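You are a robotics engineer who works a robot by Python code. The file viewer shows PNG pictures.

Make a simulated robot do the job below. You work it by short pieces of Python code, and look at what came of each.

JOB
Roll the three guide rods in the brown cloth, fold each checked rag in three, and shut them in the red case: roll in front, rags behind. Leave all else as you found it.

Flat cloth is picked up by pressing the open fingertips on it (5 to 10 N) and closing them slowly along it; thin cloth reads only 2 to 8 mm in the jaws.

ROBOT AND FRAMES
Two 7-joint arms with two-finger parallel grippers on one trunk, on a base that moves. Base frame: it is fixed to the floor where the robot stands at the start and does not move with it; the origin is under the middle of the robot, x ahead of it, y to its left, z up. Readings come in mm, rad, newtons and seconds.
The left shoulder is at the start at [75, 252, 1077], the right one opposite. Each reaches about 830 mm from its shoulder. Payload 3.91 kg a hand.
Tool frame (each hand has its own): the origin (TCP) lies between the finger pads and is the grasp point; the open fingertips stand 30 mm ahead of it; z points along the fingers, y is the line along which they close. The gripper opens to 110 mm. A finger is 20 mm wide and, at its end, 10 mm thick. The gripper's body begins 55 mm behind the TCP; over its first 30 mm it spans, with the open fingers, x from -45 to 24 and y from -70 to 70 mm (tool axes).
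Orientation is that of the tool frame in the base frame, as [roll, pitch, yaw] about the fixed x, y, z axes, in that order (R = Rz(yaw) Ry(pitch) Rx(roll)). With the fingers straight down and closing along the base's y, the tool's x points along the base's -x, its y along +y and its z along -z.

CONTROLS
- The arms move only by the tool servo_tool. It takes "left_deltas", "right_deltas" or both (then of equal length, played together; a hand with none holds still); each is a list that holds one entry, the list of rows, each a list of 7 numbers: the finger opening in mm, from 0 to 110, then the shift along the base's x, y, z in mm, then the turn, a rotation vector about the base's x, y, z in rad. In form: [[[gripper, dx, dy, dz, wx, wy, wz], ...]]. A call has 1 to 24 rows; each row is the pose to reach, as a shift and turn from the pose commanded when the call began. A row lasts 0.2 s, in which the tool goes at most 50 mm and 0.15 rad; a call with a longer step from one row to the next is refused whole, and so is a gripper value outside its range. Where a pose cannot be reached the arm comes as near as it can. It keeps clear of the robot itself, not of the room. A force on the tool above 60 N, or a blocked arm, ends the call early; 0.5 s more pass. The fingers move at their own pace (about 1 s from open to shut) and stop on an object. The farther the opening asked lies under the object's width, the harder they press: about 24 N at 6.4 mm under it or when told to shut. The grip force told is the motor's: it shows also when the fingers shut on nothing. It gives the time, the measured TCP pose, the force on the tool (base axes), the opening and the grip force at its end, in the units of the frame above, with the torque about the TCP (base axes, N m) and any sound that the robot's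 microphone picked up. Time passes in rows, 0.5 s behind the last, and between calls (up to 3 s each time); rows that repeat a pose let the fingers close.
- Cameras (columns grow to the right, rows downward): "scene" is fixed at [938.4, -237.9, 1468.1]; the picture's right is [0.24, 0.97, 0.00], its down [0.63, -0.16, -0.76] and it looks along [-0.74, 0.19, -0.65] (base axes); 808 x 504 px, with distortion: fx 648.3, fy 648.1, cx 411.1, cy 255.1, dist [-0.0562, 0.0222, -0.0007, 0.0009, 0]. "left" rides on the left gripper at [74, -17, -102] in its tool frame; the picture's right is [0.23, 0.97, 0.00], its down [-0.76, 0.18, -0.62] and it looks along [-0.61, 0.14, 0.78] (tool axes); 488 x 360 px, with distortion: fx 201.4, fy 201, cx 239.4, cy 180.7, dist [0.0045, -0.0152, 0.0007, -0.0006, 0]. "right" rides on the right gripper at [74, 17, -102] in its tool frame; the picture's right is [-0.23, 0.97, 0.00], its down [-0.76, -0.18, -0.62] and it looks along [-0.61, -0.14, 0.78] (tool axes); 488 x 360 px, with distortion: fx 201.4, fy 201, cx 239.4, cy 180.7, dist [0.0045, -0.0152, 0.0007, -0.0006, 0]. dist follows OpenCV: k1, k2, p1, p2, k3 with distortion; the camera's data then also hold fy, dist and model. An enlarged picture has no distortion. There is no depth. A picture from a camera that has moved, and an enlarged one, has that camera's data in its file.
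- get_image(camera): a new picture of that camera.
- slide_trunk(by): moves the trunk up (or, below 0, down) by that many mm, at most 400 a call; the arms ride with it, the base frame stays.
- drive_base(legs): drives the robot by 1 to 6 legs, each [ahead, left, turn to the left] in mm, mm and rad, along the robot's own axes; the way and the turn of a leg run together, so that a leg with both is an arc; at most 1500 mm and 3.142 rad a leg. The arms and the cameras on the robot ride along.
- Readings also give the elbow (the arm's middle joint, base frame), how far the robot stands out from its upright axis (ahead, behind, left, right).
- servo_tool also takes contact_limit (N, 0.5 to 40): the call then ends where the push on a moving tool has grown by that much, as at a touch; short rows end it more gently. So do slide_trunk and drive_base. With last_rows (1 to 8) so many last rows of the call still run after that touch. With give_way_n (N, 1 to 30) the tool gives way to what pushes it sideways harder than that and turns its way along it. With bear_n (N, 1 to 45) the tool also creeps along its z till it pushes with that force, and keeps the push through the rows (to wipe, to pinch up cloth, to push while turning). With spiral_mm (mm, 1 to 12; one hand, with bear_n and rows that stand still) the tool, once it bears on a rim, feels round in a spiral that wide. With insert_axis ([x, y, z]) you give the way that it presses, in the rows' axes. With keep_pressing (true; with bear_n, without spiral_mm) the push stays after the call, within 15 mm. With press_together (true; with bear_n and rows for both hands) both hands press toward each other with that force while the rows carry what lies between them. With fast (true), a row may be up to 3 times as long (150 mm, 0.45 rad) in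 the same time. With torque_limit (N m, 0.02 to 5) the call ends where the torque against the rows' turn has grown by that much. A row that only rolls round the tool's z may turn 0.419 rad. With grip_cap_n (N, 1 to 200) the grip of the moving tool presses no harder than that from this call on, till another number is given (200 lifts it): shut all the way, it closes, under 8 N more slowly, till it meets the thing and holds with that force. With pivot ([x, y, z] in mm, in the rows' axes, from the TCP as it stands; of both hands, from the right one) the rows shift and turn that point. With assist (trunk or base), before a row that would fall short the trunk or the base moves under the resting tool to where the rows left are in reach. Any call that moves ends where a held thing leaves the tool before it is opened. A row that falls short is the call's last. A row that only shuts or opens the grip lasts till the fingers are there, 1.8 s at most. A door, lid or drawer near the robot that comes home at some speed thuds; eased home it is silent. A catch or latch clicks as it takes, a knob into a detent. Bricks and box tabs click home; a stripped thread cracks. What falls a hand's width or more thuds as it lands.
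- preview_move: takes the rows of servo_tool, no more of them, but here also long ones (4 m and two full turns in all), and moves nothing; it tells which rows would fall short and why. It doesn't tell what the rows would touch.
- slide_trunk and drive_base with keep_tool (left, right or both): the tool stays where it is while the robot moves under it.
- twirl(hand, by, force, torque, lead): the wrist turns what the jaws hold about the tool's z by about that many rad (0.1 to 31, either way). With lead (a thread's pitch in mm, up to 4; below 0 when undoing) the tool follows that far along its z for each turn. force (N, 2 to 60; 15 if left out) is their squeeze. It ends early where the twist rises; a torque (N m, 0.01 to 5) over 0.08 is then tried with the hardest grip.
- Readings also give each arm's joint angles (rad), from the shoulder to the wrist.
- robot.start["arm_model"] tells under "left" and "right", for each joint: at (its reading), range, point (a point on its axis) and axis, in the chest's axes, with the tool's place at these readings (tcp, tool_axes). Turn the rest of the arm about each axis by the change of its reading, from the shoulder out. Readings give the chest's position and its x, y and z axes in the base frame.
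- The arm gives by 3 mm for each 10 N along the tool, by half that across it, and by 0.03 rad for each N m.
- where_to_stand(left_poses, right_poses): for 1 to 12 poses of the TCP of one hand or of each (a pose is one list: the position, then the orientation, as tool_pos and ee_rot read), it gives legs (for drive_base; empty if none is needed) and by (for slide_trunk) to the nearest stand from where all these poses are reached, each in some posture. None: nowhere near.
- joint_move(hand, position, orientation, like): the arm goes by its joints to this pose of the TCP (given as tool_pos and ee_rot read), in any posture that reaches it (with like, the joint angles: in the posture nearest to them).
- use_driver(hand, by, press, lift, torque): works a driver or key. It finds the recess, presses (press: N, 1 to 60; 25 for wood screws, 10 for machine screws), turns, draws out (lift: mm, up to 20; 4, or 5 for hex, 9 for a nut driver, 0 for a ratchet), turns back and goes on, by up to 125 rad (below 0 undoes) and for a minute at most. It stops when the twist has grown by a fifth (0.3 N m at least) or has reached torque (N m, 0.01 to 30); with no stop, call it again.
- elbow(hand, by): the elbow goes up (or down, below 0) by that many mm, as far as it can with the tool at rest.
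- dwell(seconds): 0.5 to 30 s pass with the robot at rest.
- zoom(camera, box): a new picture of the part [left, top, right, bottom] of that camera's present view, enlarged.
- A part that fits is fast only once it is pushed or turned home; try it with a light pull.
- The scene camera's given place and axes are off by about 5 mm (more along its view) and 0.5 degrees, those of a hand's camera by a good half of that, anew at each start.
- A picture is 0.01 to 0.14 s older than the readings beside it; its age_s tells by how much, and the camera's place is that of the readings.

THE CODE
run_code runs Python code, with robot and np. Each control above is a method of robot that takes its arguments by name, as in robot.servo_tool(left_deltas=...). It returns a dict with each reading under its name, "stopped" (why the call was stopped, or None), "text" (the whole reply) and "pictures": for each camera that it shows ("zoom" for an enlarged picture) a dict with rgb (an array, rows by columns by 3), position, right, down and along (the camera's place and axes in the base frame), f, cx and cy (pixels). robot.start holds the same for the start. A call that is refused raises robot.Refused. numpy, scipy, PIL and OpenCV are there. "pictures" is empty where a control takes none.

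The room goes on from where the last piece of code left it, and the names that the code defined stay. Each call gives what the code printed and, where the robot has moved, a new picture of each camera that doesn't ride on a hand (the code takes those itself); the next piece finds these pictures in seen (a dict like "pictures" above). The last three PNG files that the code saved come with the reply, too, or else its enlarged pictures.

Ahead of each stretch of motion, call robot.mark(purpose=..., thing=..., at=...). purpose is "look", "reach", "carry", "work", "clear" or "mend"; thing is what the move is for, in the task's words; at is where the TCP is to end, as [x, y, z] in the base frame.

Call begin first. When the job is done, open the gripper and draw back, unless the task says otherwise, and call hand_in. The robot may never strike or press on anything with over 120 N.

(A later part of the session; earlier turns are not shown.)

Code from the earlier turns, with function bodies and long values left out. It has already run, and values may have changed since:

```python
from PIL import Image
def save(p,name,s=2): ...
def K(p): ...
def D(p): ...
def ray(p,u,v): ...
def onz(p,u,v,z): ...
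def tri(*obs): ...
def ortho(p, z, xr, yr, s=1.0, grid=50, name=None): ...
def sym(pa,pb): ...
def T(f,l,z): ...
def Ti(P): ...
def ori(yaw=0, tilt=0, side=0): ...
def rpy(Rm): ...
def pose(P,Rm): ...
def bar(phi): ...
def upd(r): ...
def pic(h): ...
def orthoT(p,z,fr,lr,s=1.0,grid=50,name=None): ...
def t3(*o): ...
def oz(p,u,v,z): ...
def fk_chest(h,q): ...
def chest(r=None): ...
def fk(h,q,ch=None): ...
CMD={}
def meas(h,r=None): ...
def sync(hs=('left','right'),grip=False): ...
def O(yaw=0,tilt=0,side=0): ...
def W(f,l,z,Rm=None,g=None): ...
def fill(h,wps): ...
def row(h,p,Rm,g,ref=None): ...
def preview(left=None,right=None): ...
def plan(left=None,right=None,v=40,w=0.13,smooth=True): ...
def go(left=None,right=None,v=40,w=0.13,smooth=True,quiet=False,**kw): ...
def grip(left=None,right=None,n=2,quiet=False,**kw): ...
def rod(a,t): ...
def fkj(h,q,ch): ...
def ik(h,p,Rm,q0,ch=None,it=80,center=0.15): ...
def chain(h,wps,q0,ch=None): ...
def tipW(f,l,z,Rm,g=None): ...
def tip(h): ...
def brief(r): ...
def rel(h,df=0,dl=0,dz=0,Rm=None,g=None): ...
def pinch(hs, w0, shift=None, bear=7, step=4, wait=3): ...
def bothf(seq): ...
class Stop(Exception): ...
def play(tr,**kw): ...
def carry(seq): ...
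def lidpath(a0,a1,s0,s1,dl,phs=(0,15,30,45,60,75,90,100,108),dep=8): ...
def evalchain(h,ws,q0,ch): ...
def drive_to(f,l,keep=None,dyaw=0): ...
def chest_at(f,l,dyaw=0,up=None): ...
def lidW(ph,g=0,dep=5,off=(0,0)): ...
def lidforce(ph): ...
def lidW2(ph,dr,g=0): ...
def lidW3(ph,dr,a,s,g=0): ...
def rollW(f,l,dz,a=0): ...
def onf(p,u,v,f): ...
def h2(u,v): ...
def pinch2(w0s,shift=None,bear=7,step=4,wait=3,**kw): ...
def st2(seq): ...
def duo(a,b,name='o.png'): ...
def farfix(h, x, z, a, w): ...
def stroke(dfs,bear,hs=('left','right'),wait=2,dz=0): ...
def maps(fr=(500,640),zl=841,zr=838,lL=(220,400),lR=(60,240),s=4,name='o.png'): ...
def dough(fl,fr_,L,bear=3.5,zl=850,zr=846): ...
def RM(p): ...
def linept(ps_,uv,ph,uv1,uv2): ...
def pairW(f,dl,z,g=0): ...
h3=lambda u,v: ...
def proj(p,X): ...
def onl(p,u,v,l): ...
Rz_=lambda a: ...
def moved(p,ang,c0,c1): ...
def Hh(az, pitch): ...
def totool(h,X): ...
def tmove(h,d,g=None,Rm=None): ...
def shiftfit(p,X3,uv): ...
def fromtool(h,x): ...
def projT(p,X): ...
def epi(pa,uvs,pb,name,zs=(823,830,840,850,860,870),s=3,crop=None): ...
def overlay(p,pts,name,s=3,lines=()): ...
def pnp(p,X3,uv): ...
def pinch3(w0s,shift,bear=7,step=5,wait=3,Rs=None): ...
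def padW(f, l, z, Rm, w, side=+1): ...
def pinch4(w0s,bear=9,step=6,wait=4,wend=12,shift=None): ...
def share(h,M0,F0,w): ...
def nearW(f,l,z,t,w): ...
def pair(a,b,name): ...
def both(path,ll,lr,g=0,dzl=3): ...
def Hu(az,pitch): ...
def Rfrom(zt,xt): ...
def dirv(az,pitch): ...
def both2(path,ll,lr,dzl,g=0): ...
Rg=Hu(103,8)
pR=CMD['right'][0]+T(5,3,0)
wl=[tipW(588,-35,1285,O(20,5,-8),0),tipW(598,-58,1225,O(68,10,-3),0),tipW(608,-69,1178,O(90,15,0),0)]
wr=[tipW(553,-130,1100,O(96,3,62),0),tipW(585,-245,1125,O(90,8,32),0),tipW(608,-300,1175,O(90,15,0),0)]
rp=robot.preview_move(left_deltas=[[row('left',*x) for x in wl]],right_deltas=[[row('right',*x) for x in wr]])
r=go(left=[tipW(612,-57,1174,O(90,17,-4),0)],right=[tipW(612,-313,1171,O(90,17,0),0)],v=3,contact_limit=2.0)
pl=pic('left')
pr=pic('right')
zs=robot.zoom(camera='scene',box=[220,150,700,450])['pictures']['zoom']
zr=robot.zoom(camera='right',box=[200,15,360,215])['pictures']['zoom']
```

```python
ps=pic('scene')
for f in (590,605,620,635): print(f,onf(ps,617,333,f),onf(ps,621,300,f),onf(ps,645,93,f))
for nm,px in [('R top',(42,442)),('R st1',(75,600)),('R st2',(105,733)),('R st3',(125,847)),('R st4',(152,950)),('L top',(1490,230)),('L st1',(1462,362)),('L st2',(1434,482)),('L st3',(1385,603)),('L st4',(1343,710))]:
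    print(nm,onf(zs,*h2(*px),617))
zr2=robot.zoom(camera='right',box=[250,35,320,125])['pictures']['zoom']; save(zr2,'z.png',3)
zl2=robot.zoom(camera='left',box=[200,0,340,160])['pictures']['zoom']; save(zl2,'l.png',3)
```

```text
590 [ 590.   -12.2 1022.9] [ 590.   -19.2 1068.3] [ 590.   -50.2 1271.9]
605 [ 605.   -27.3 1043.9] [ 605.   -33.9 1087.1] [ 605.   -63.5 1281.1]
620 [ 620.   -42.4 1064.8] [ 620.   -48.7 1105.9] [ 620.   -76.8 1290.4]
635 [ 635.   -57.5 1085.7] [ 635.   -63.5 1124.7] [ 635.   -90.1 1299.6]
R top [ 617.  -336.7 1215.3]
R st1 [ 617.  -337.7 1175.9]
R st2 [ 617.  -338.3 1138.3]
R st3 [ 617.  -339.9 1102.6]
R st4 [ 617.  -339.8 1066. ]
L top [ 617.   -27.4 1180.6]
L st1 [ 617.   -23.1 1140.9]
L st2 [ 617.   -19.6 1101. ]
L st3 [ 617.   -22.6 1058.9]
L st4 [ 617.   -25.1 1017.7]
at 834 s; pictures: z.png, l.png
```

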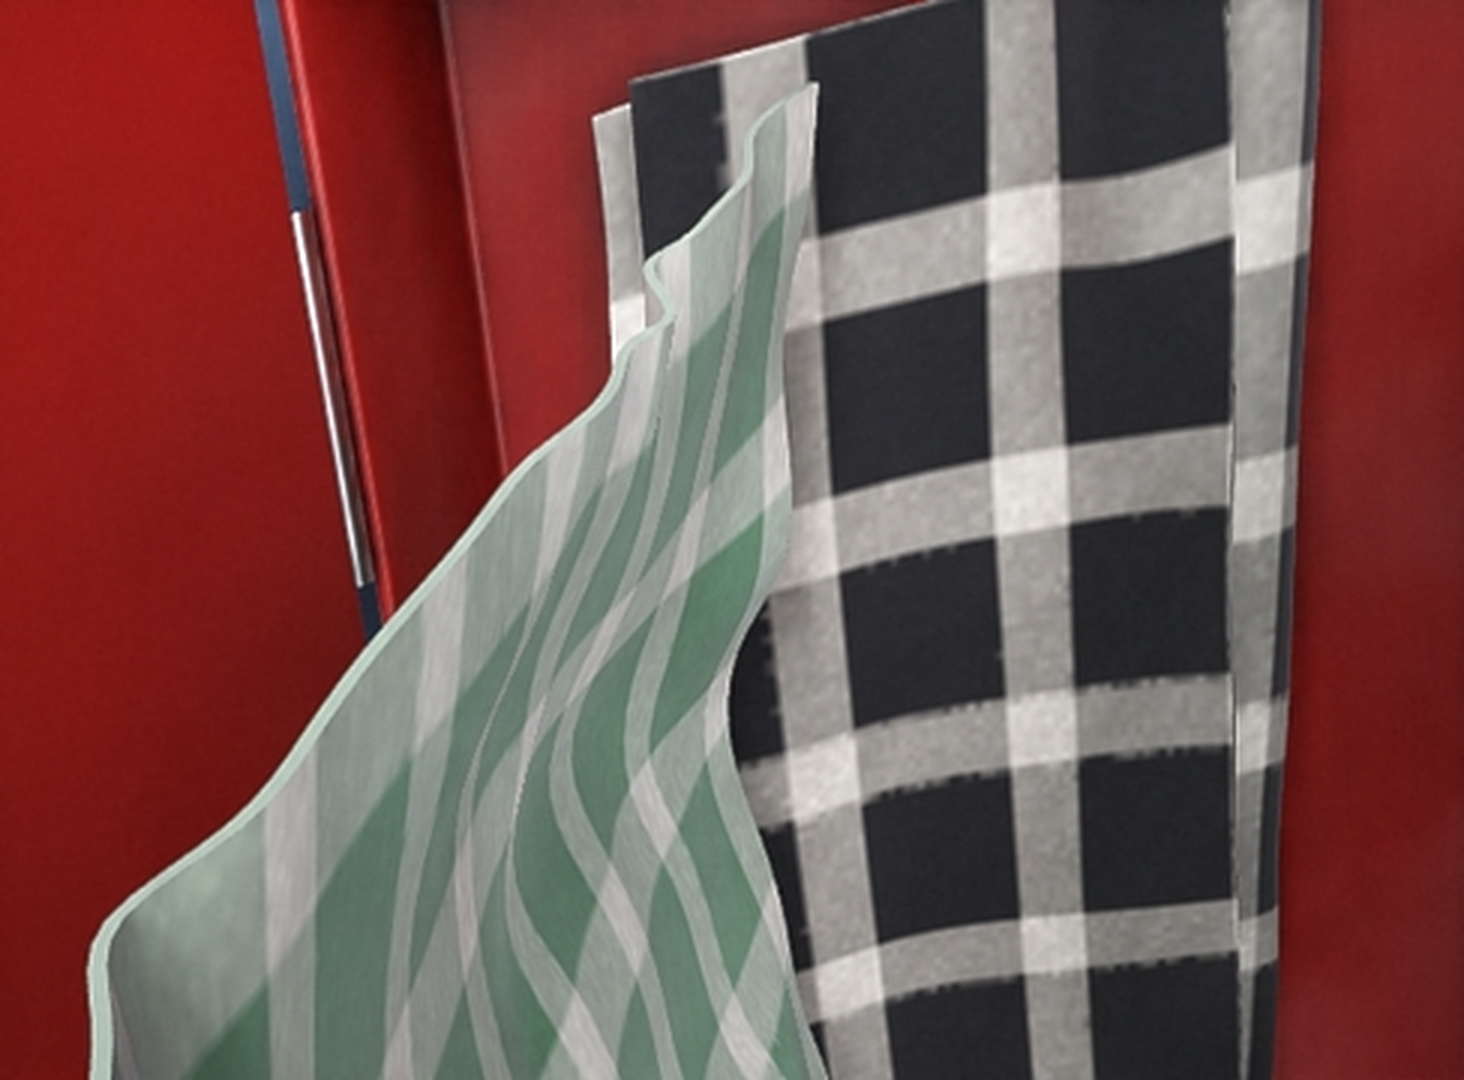

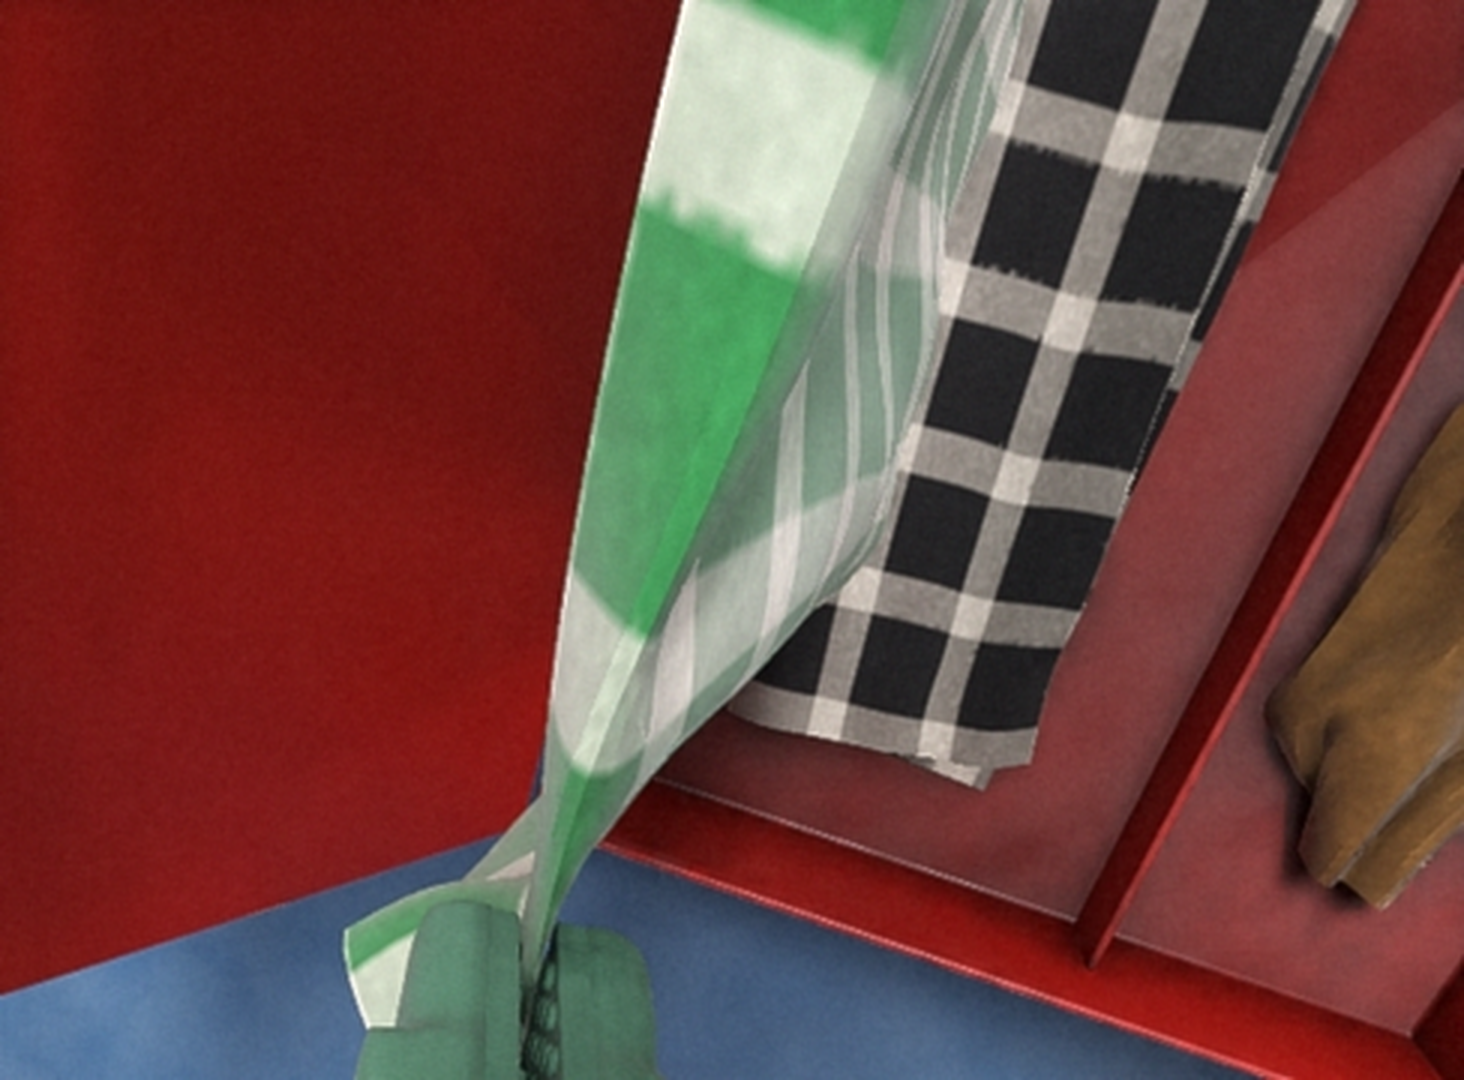

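```python
robot.mark(purpose='work',thing='green checked rag (fold in three into the RAGS bay)',at=T(568,-313,877).tolist())
wl,wr=both2([(634,1140,20,-5),(643,1113,22,-6),(621,1097,21,-6),(591,1077,18,-6),(522,1005,12,-5)],-57,-313,9)
r=go(left=wl,right=wr,v=[9,7,9,12,14],w=0.07)
pl=pic('left'); pr=pic('right'); pair(pl,pr,'d.png')
a=orthoT(pr,838,(480,700),(-380,-150),4,grid=20); b=orthoT(pl,841,(480,700),(-150,20),4,grid=20)
Image.fromarray(np.hstack([b,a])).save('o.png')
```

```text
t=838.7 left: T[ 516.2  -53.7 1043.3] tip[ 522.5  -56.2 1014.1] w=2.4 g=24.4 F=[-0.6  0.1  1.6] q=[1.8, 0.02, -1.72, 1.6, -1.72, 1.34, 0.06] el=[ 448.  267. 1272.]
   right: T[ 515.9 -313.  1033.9] tip[ 522.  -313.1 1004.5] w=1.9 g=24.0 F=[ 0.2  0.5 -0.4] q=[1.47, 1.23, -1.38, 2.07, 1.32, -1.43, -0.73] el=[ 247. -518. 1224.]
at 839 s; pictures: scene, d.png, o.png
```

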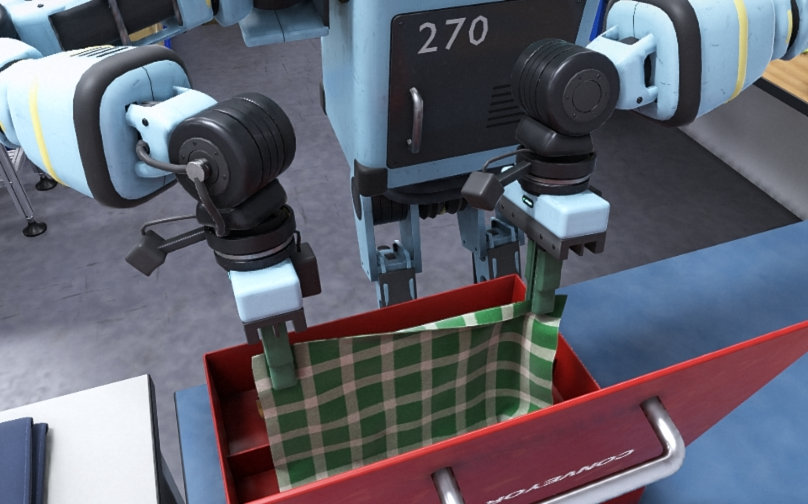

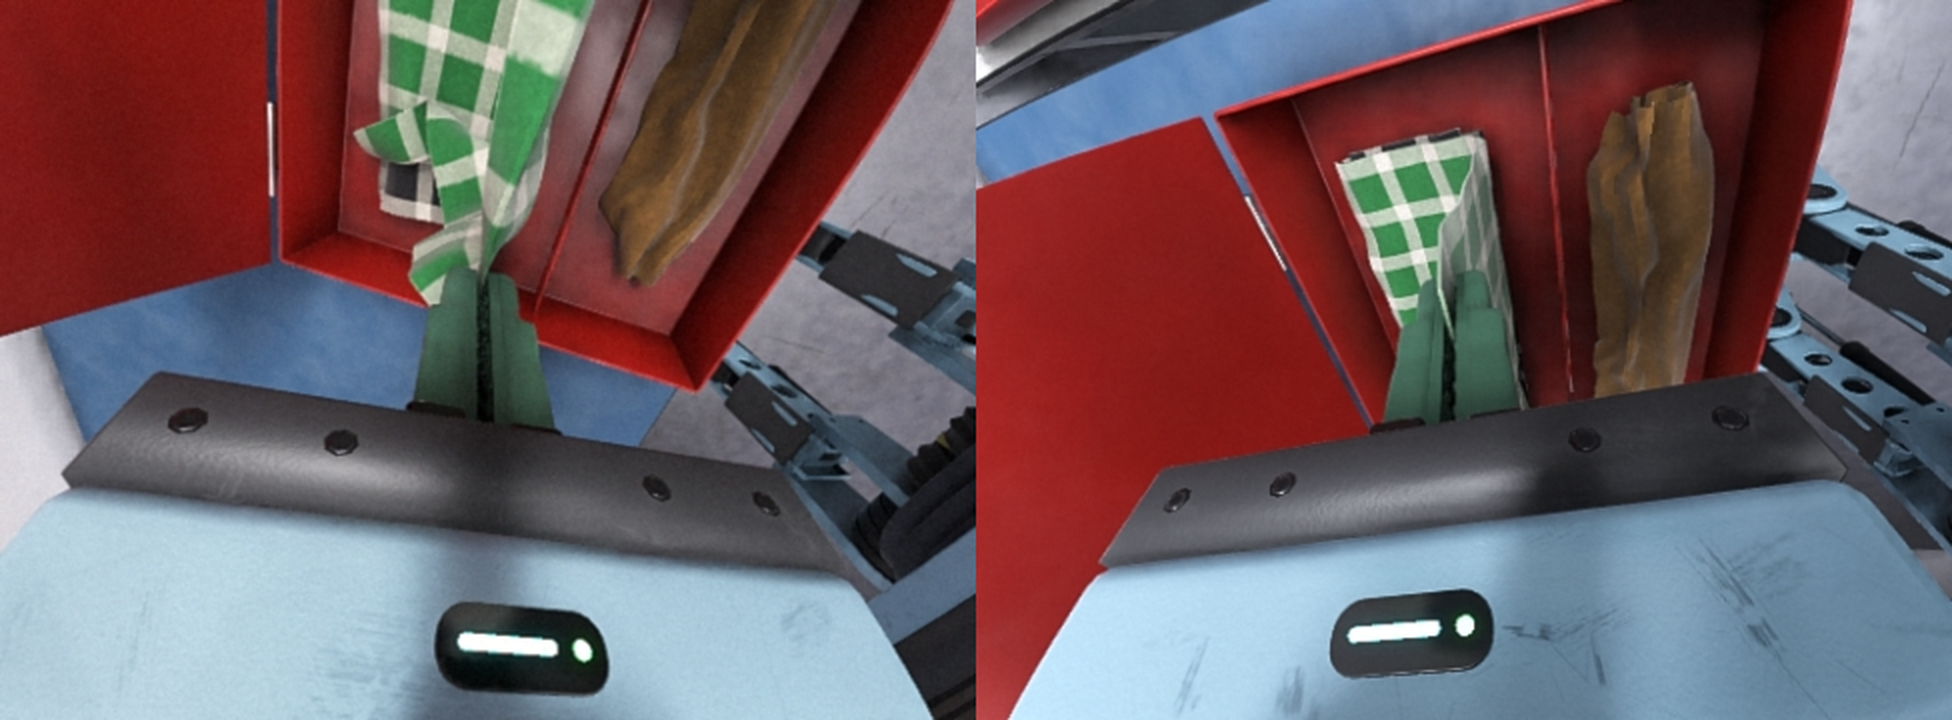

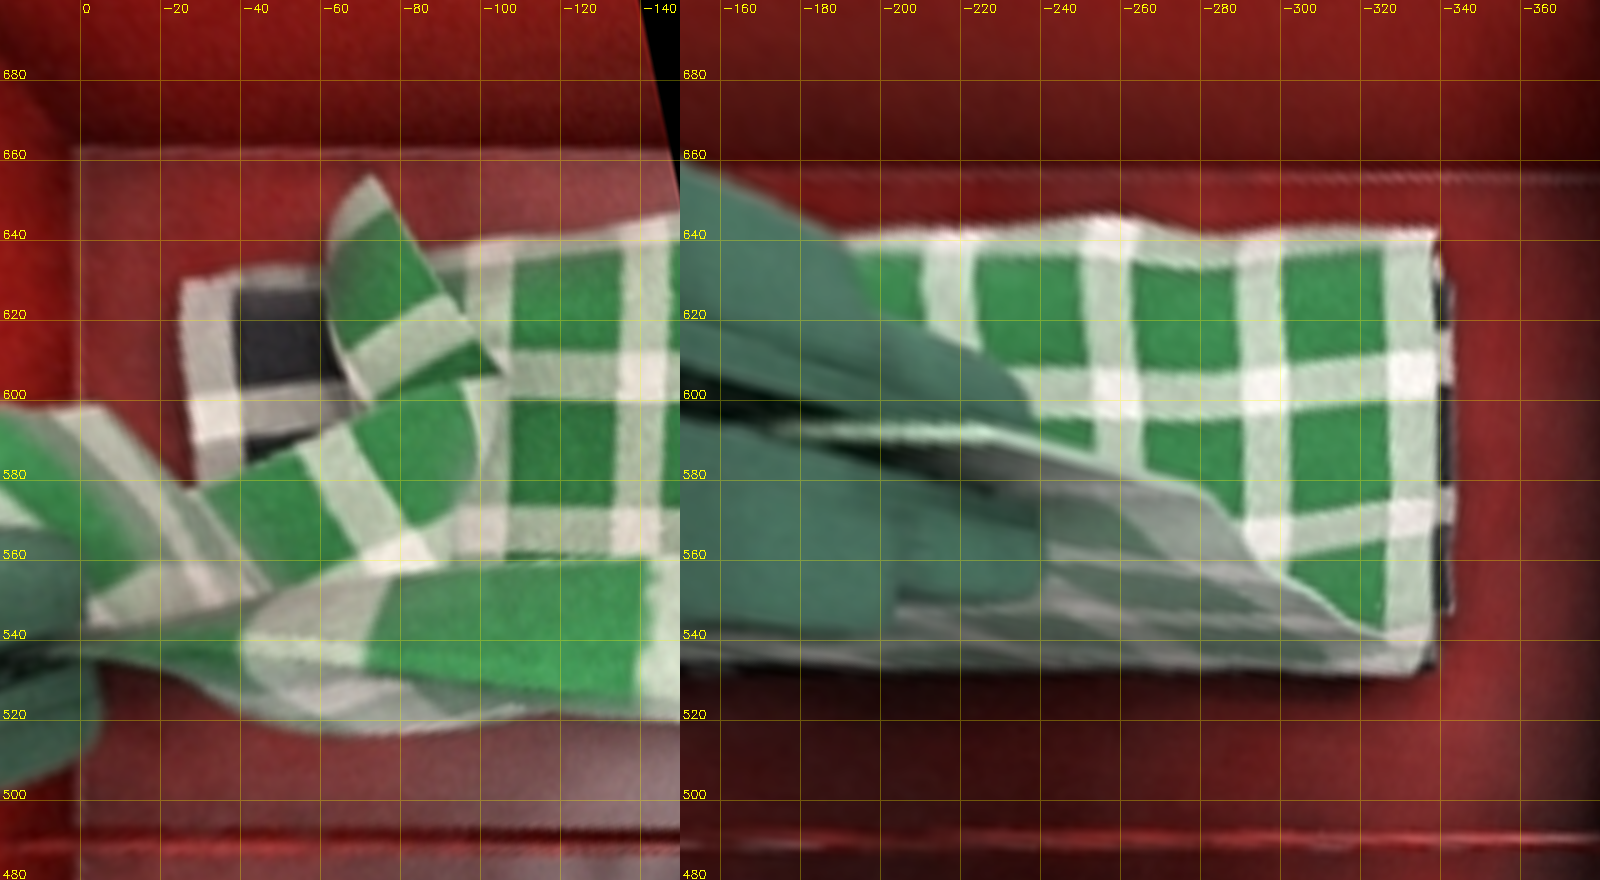

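```python
robot.mark(purpose='mend',thing='curled left edge of the green rag',at=T(628,-62,1165).tolist())
wl=[tipW(580,-58,1076,O(98,14,2),0),tipW(628,-59,1138,O(110,14,8),0)]
wr=[tipW(580,-313,1067,O(90,14,0),0),tipW(628,-313,1129,O(90,16,0),0)]
r=go(left=wl,right=wr,v=[16,14],w=0.07)
r=upd(robot.dwell(seconds=0.6))
pl=pic('left'); pr=pic('right'); pair(pl,pr,'d.png')
zs=robot.zoom(camera='scene',box=[220,200,700,480])['pictures']['zoom']; save(zs,'s.png',2)
```

```text
t=842.0 left: T[ 621.5  -61.8 1166.8] tip[ 628.8  -57.8 1138. ] w=2.4 g=23.6 F=[-1.2 -0.2  1.3] q=[1.97, -0.25, -1.66, 0.89, -1.57, 1.63, -0.12] el=[ 421.  179. 1329.]
   right: T[ 620.1 -312.5 1157.5] tip[ 628.3 -312.5 1128.7] w=1.9 g=23.9 F=[ 0.1  0.4 -0.4] q=[1.71, 0.99, -1.29, 1.67, 1.41, -1.62, -0.92] el=[ 319. -475. 1258.]
at 844 s; pictures: scene, d.png, s.png
```

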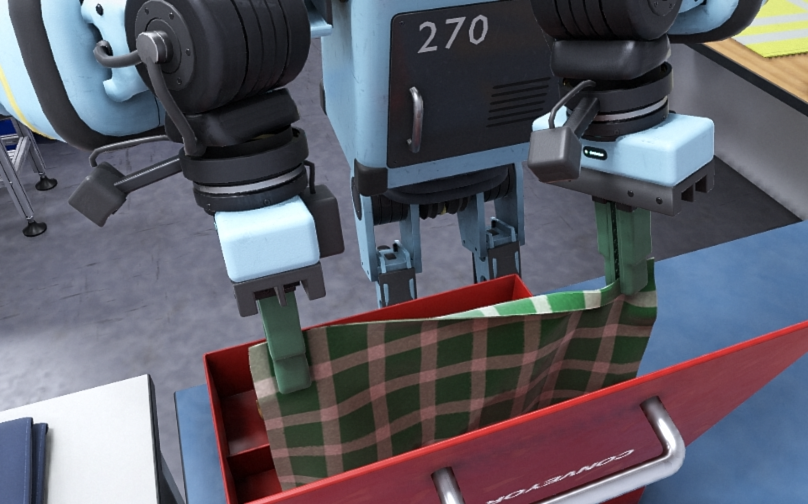

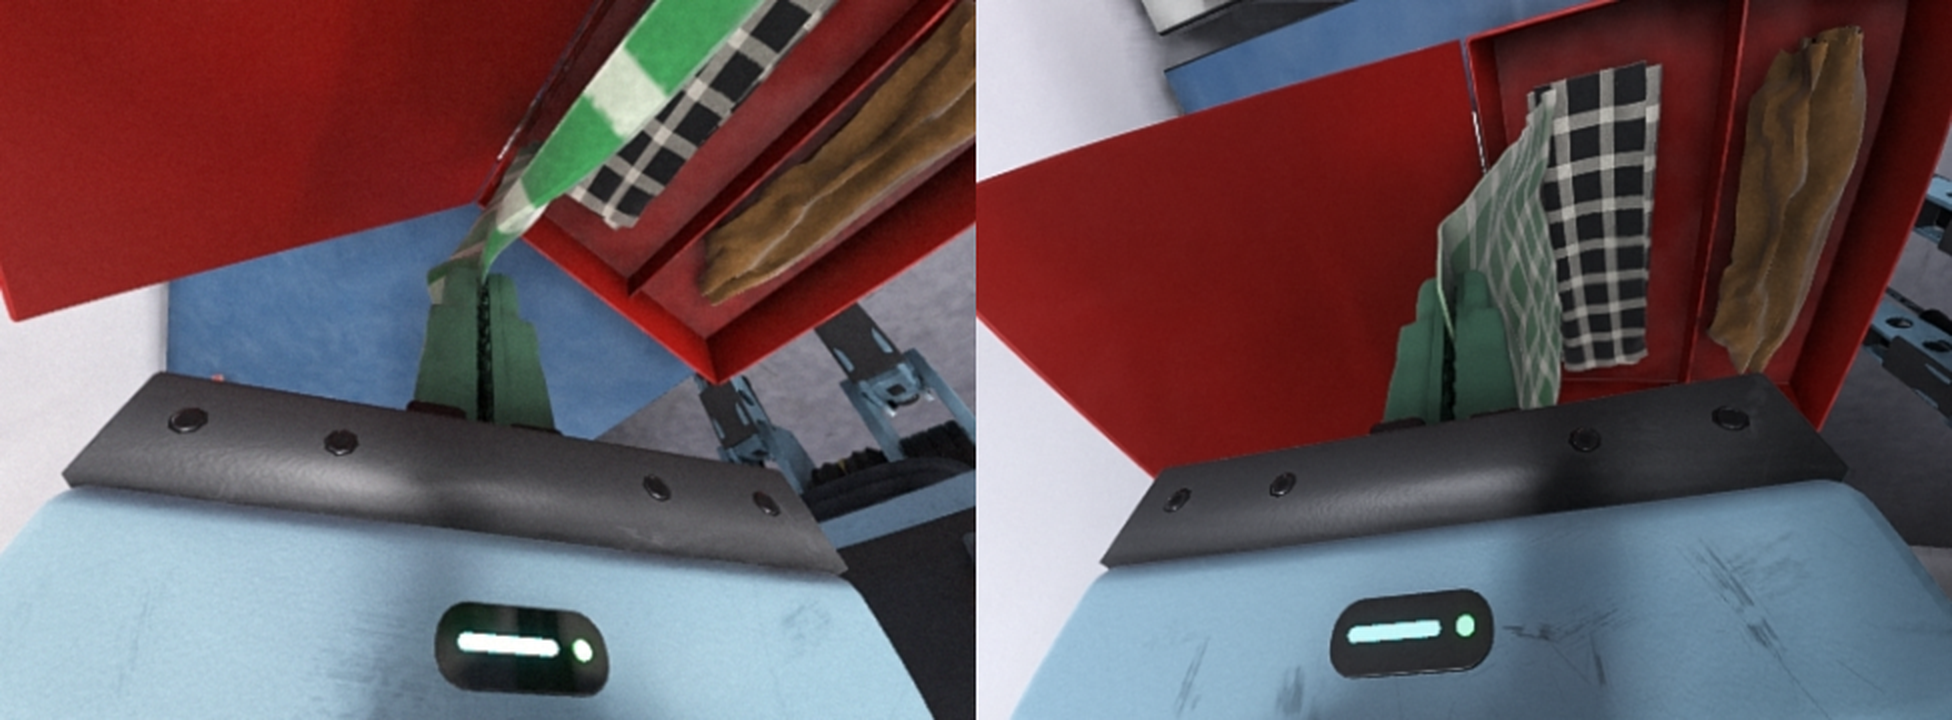

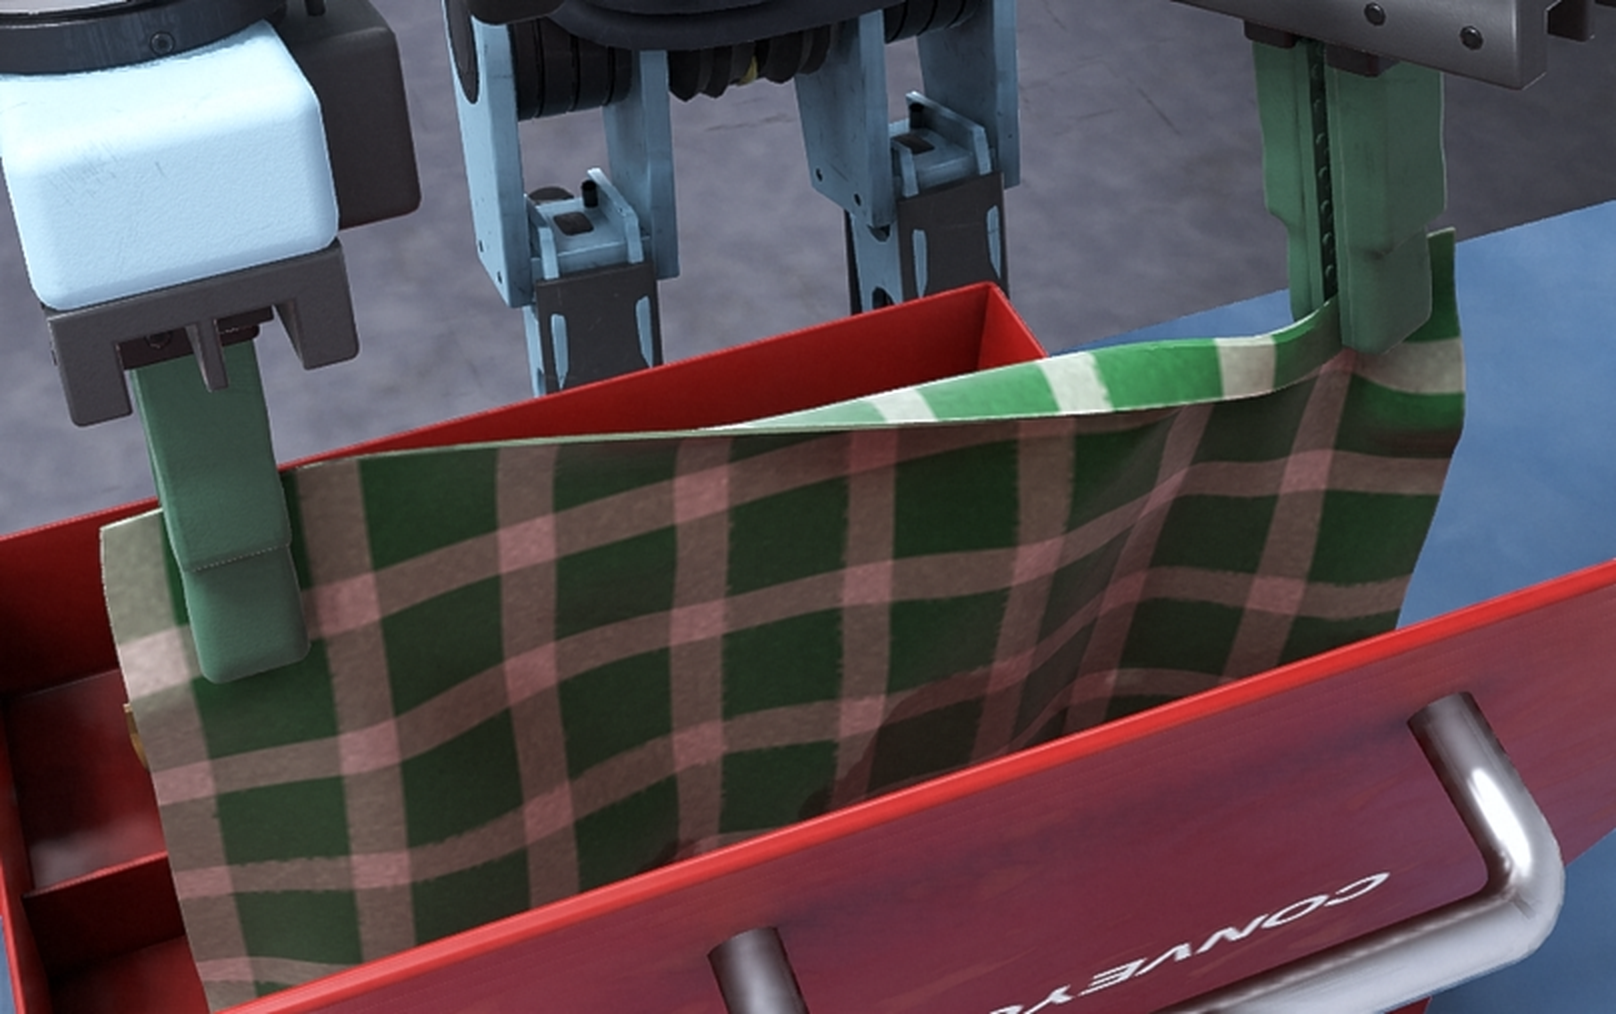

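```python
zl2=robot.zoom(camera='left',box=[195,20,365,160])['pictures']['zoom']; save(zl2,'l.png',3)
for X in [(628,-35,868),(660,-45,868),(628,-100,868),(660,-70,868),(628,-35,1000)]: print(X,np.round(projT(zl2,X))*3)
orthoT(pr,868,(540,700),(-380,20),3,grid=20,name='o.png')
```

```text
(628, -35, 868) [681. 540.]
(660, -45, 868) [600. 417.]
(628, -100, 868) [867. 279.]
(660, -70, 868) [663. 315.]
(628, -35, 1000) [573. 717.]
at 844 s; pictures: l.png, o.png
```

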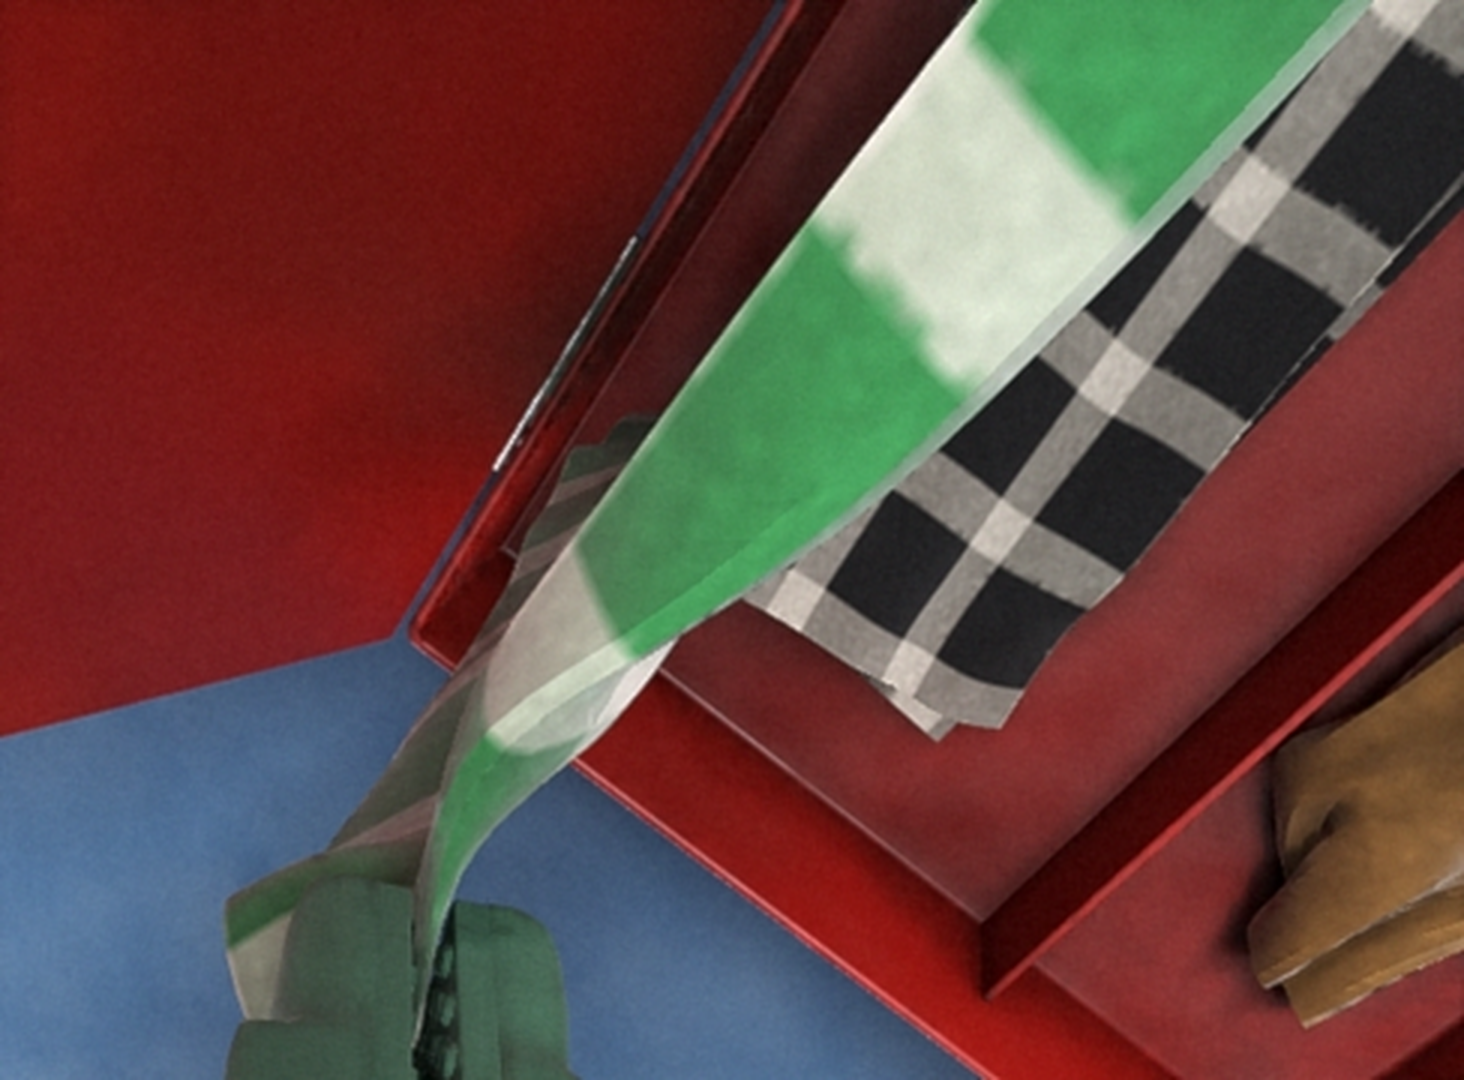

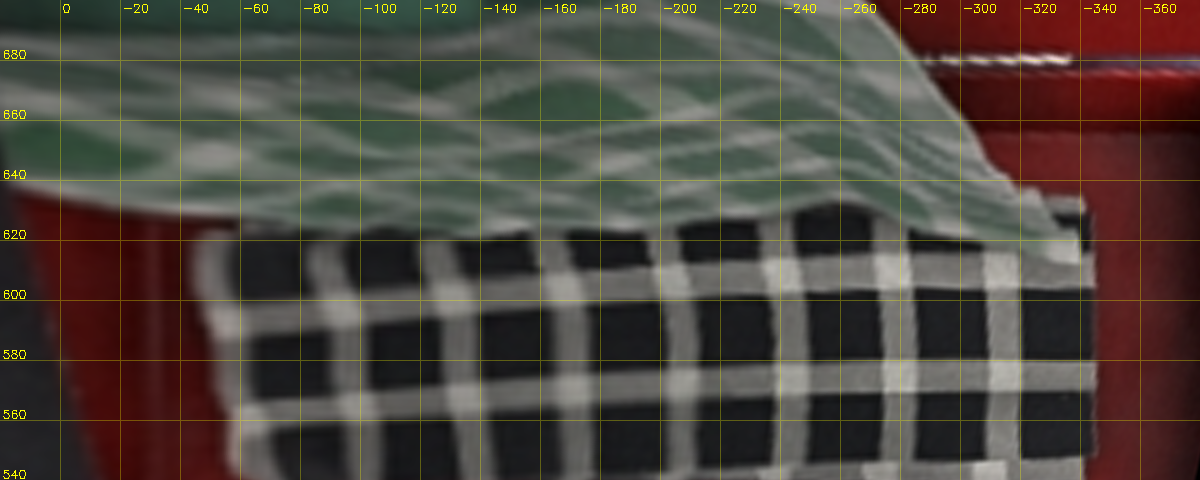

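```python
wl=[tipW(620,-50,1131,O(132,12,10),0)]; wr=[tipW(622,-303,1122,O(90,16,0),0)]
r=go(left=wl,right=wr,v=6,w=0.08)
r=upd(robot.dwell(seconds=0.6))
pl=pic('left'); pr=pic('right'); pair(pl,pr,'d.png')
orthoT(pl,860,(560,700),(-200,20),5,grid=20,name='o.png')
zs=robot.zoom(camera='scene',box=[220,200,700,480])['pictures']['zoom']; save(zs,'s.png',2)
```

```text
t=845.7 left: T[ 613.7  -54.8 1160. ] tip[ 620.1  -49.8 1131.1] w=2.4 g=24.3 F=[-1.1 -2.4  1.5] q=[1.97, -0.24, -1.66, 0.91, -1.56, 1.66, 0.28] el=[ 422.  182. 1327.]
   right: T[ 614.  -302.3 1150.6] tip[ 622.2 -302.3 1121.8] w=1.9 g=24.1 F=[ 0.5  2.8 -0.6] q=[1.69, 0.99, -1.29, 1.71, 1.41, -1.61, -0.88] el=[ 319. -476. 1255.]
at 846 s; pictures: scene, d.png, o.png, s.png
```

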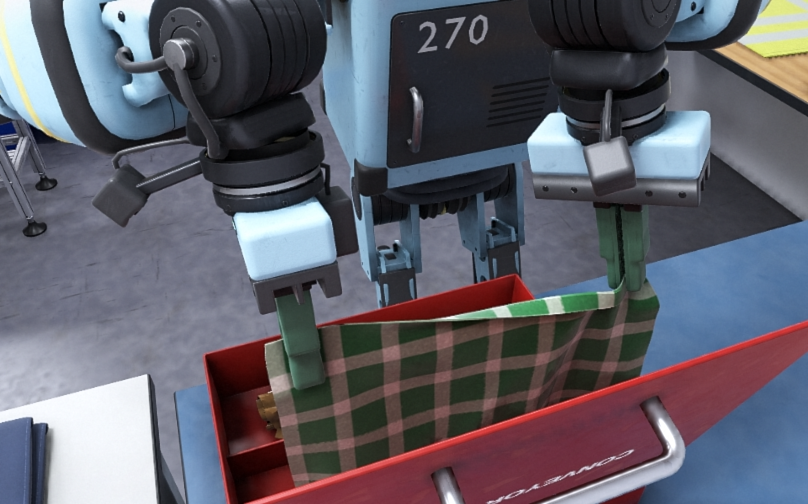

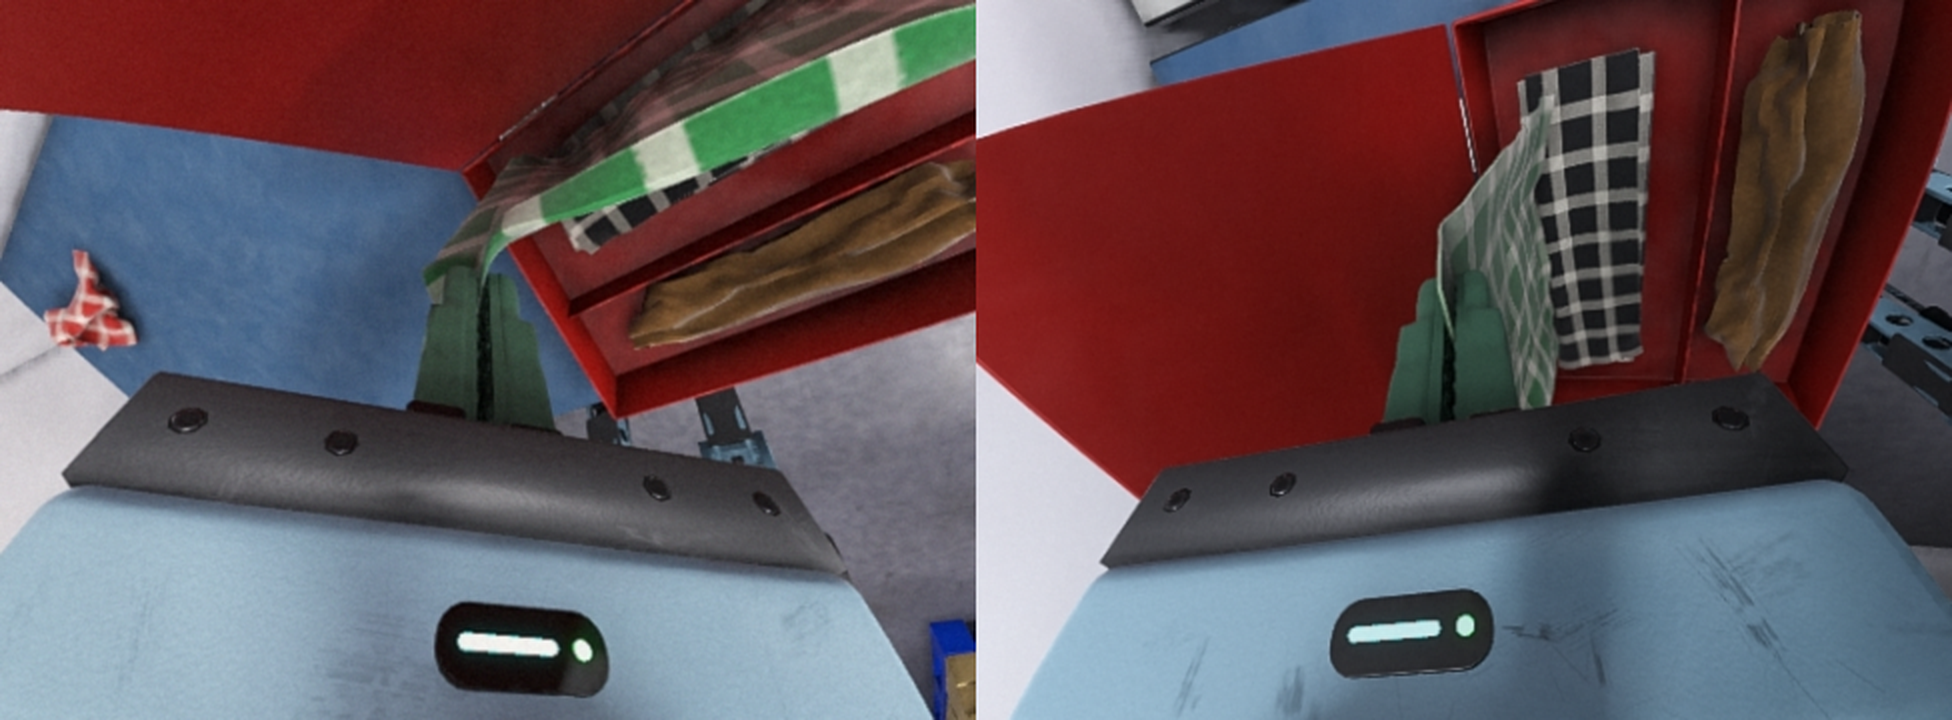

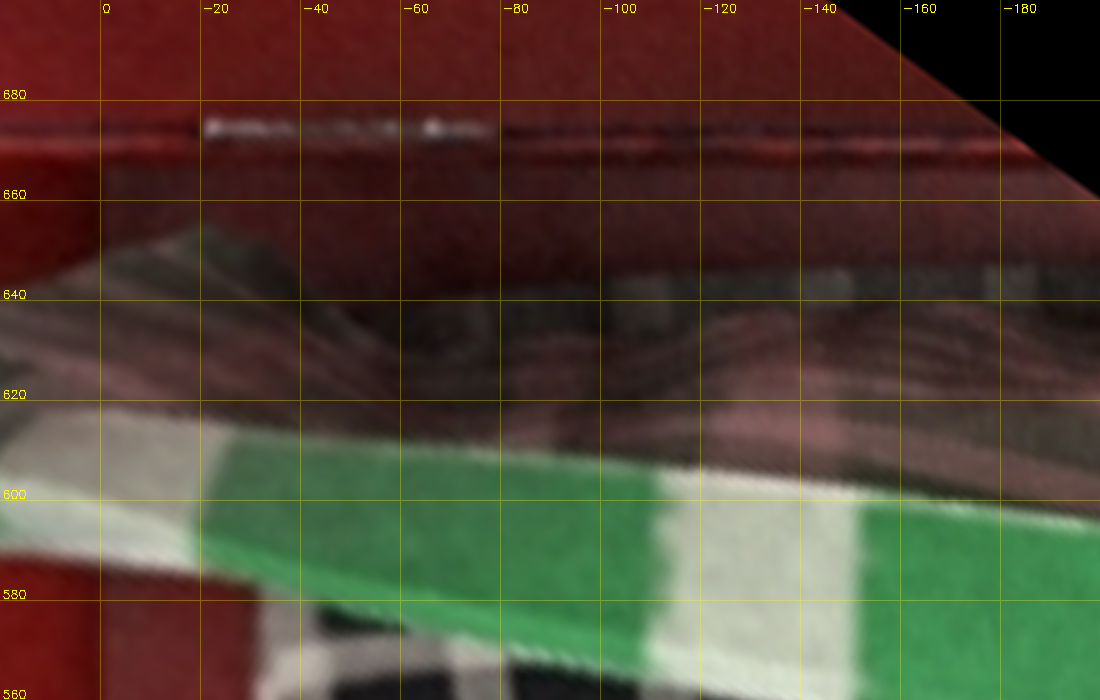

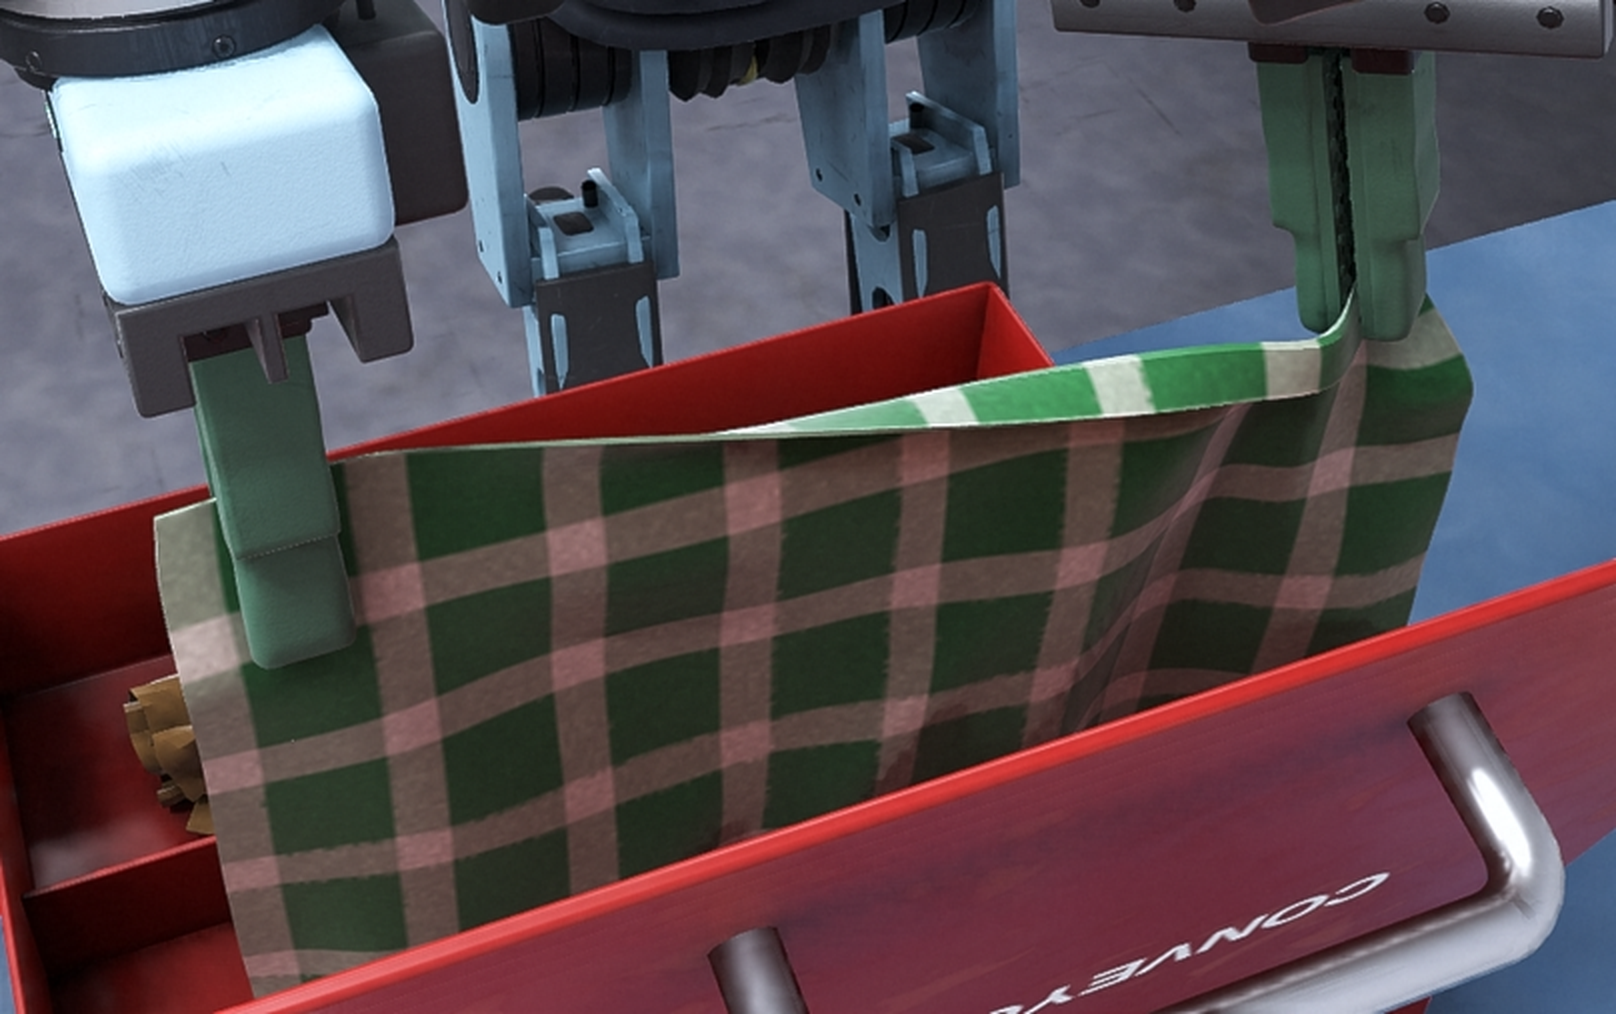

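```python
robot.mark(purpose='work',thing='green checked rag (fold in three into the RAGS bay)',at=T(568,-313,877).tolist())
wl=[tipW(630,-51,1120,O(132,14,10),0),tipW(611,-55,1106,O(132,14,10),0),tipW(584,-59,1086,O(130,13,10),0),tipW(522,-60,1014,O(126,10,8),0)]
wr=[tipW(634,-302,1111,O(90,18,0),0),tipW(615,-306,1097,O(90,18,0),0),tipW(588,-310,1077,O(90,16,0),0),tipW(523,-312,1006,O(90,12,0),0)]
r=go(left=wl,right=wr,v=[6,9,12,14],w=0.07)
pl=pic('left'); pr=pic('right'); pair(pl,pr,'d.png')
a=orthoT(pr,838,(480,700),(-380,-150),4,grid=20); b=orthoT(pl,841,(480,700),(-150,20),4,grid=20)
Image.fromarray(np.hstack([b,a])).save('o.png')
```

```text
t=849.9 left: T[ 516.8  -63.2 1044.1] tip[ 522.2  -59.1 1014.9] w=2.4 g=23.7 F=[-0.6 -1.1  1.8] q=[1.82, -0.14, -1.75, 1.39, -1.63, 1.53, 0.59] el=[ 439.  213. 1278.]
   right: T[ 517.  -312.  1035.6] tip[ 523.3 -312.  1006.3] w=1.9 g=24.1 F=[ 0.3  1.5 -0.5] q=[1.48, 1.23, -1.38, 2.07, 1.32, -1.42, -0.73] el=[ 246. -518. 1225.]
at 850 s; pictures: scene, d.png, o.png
```

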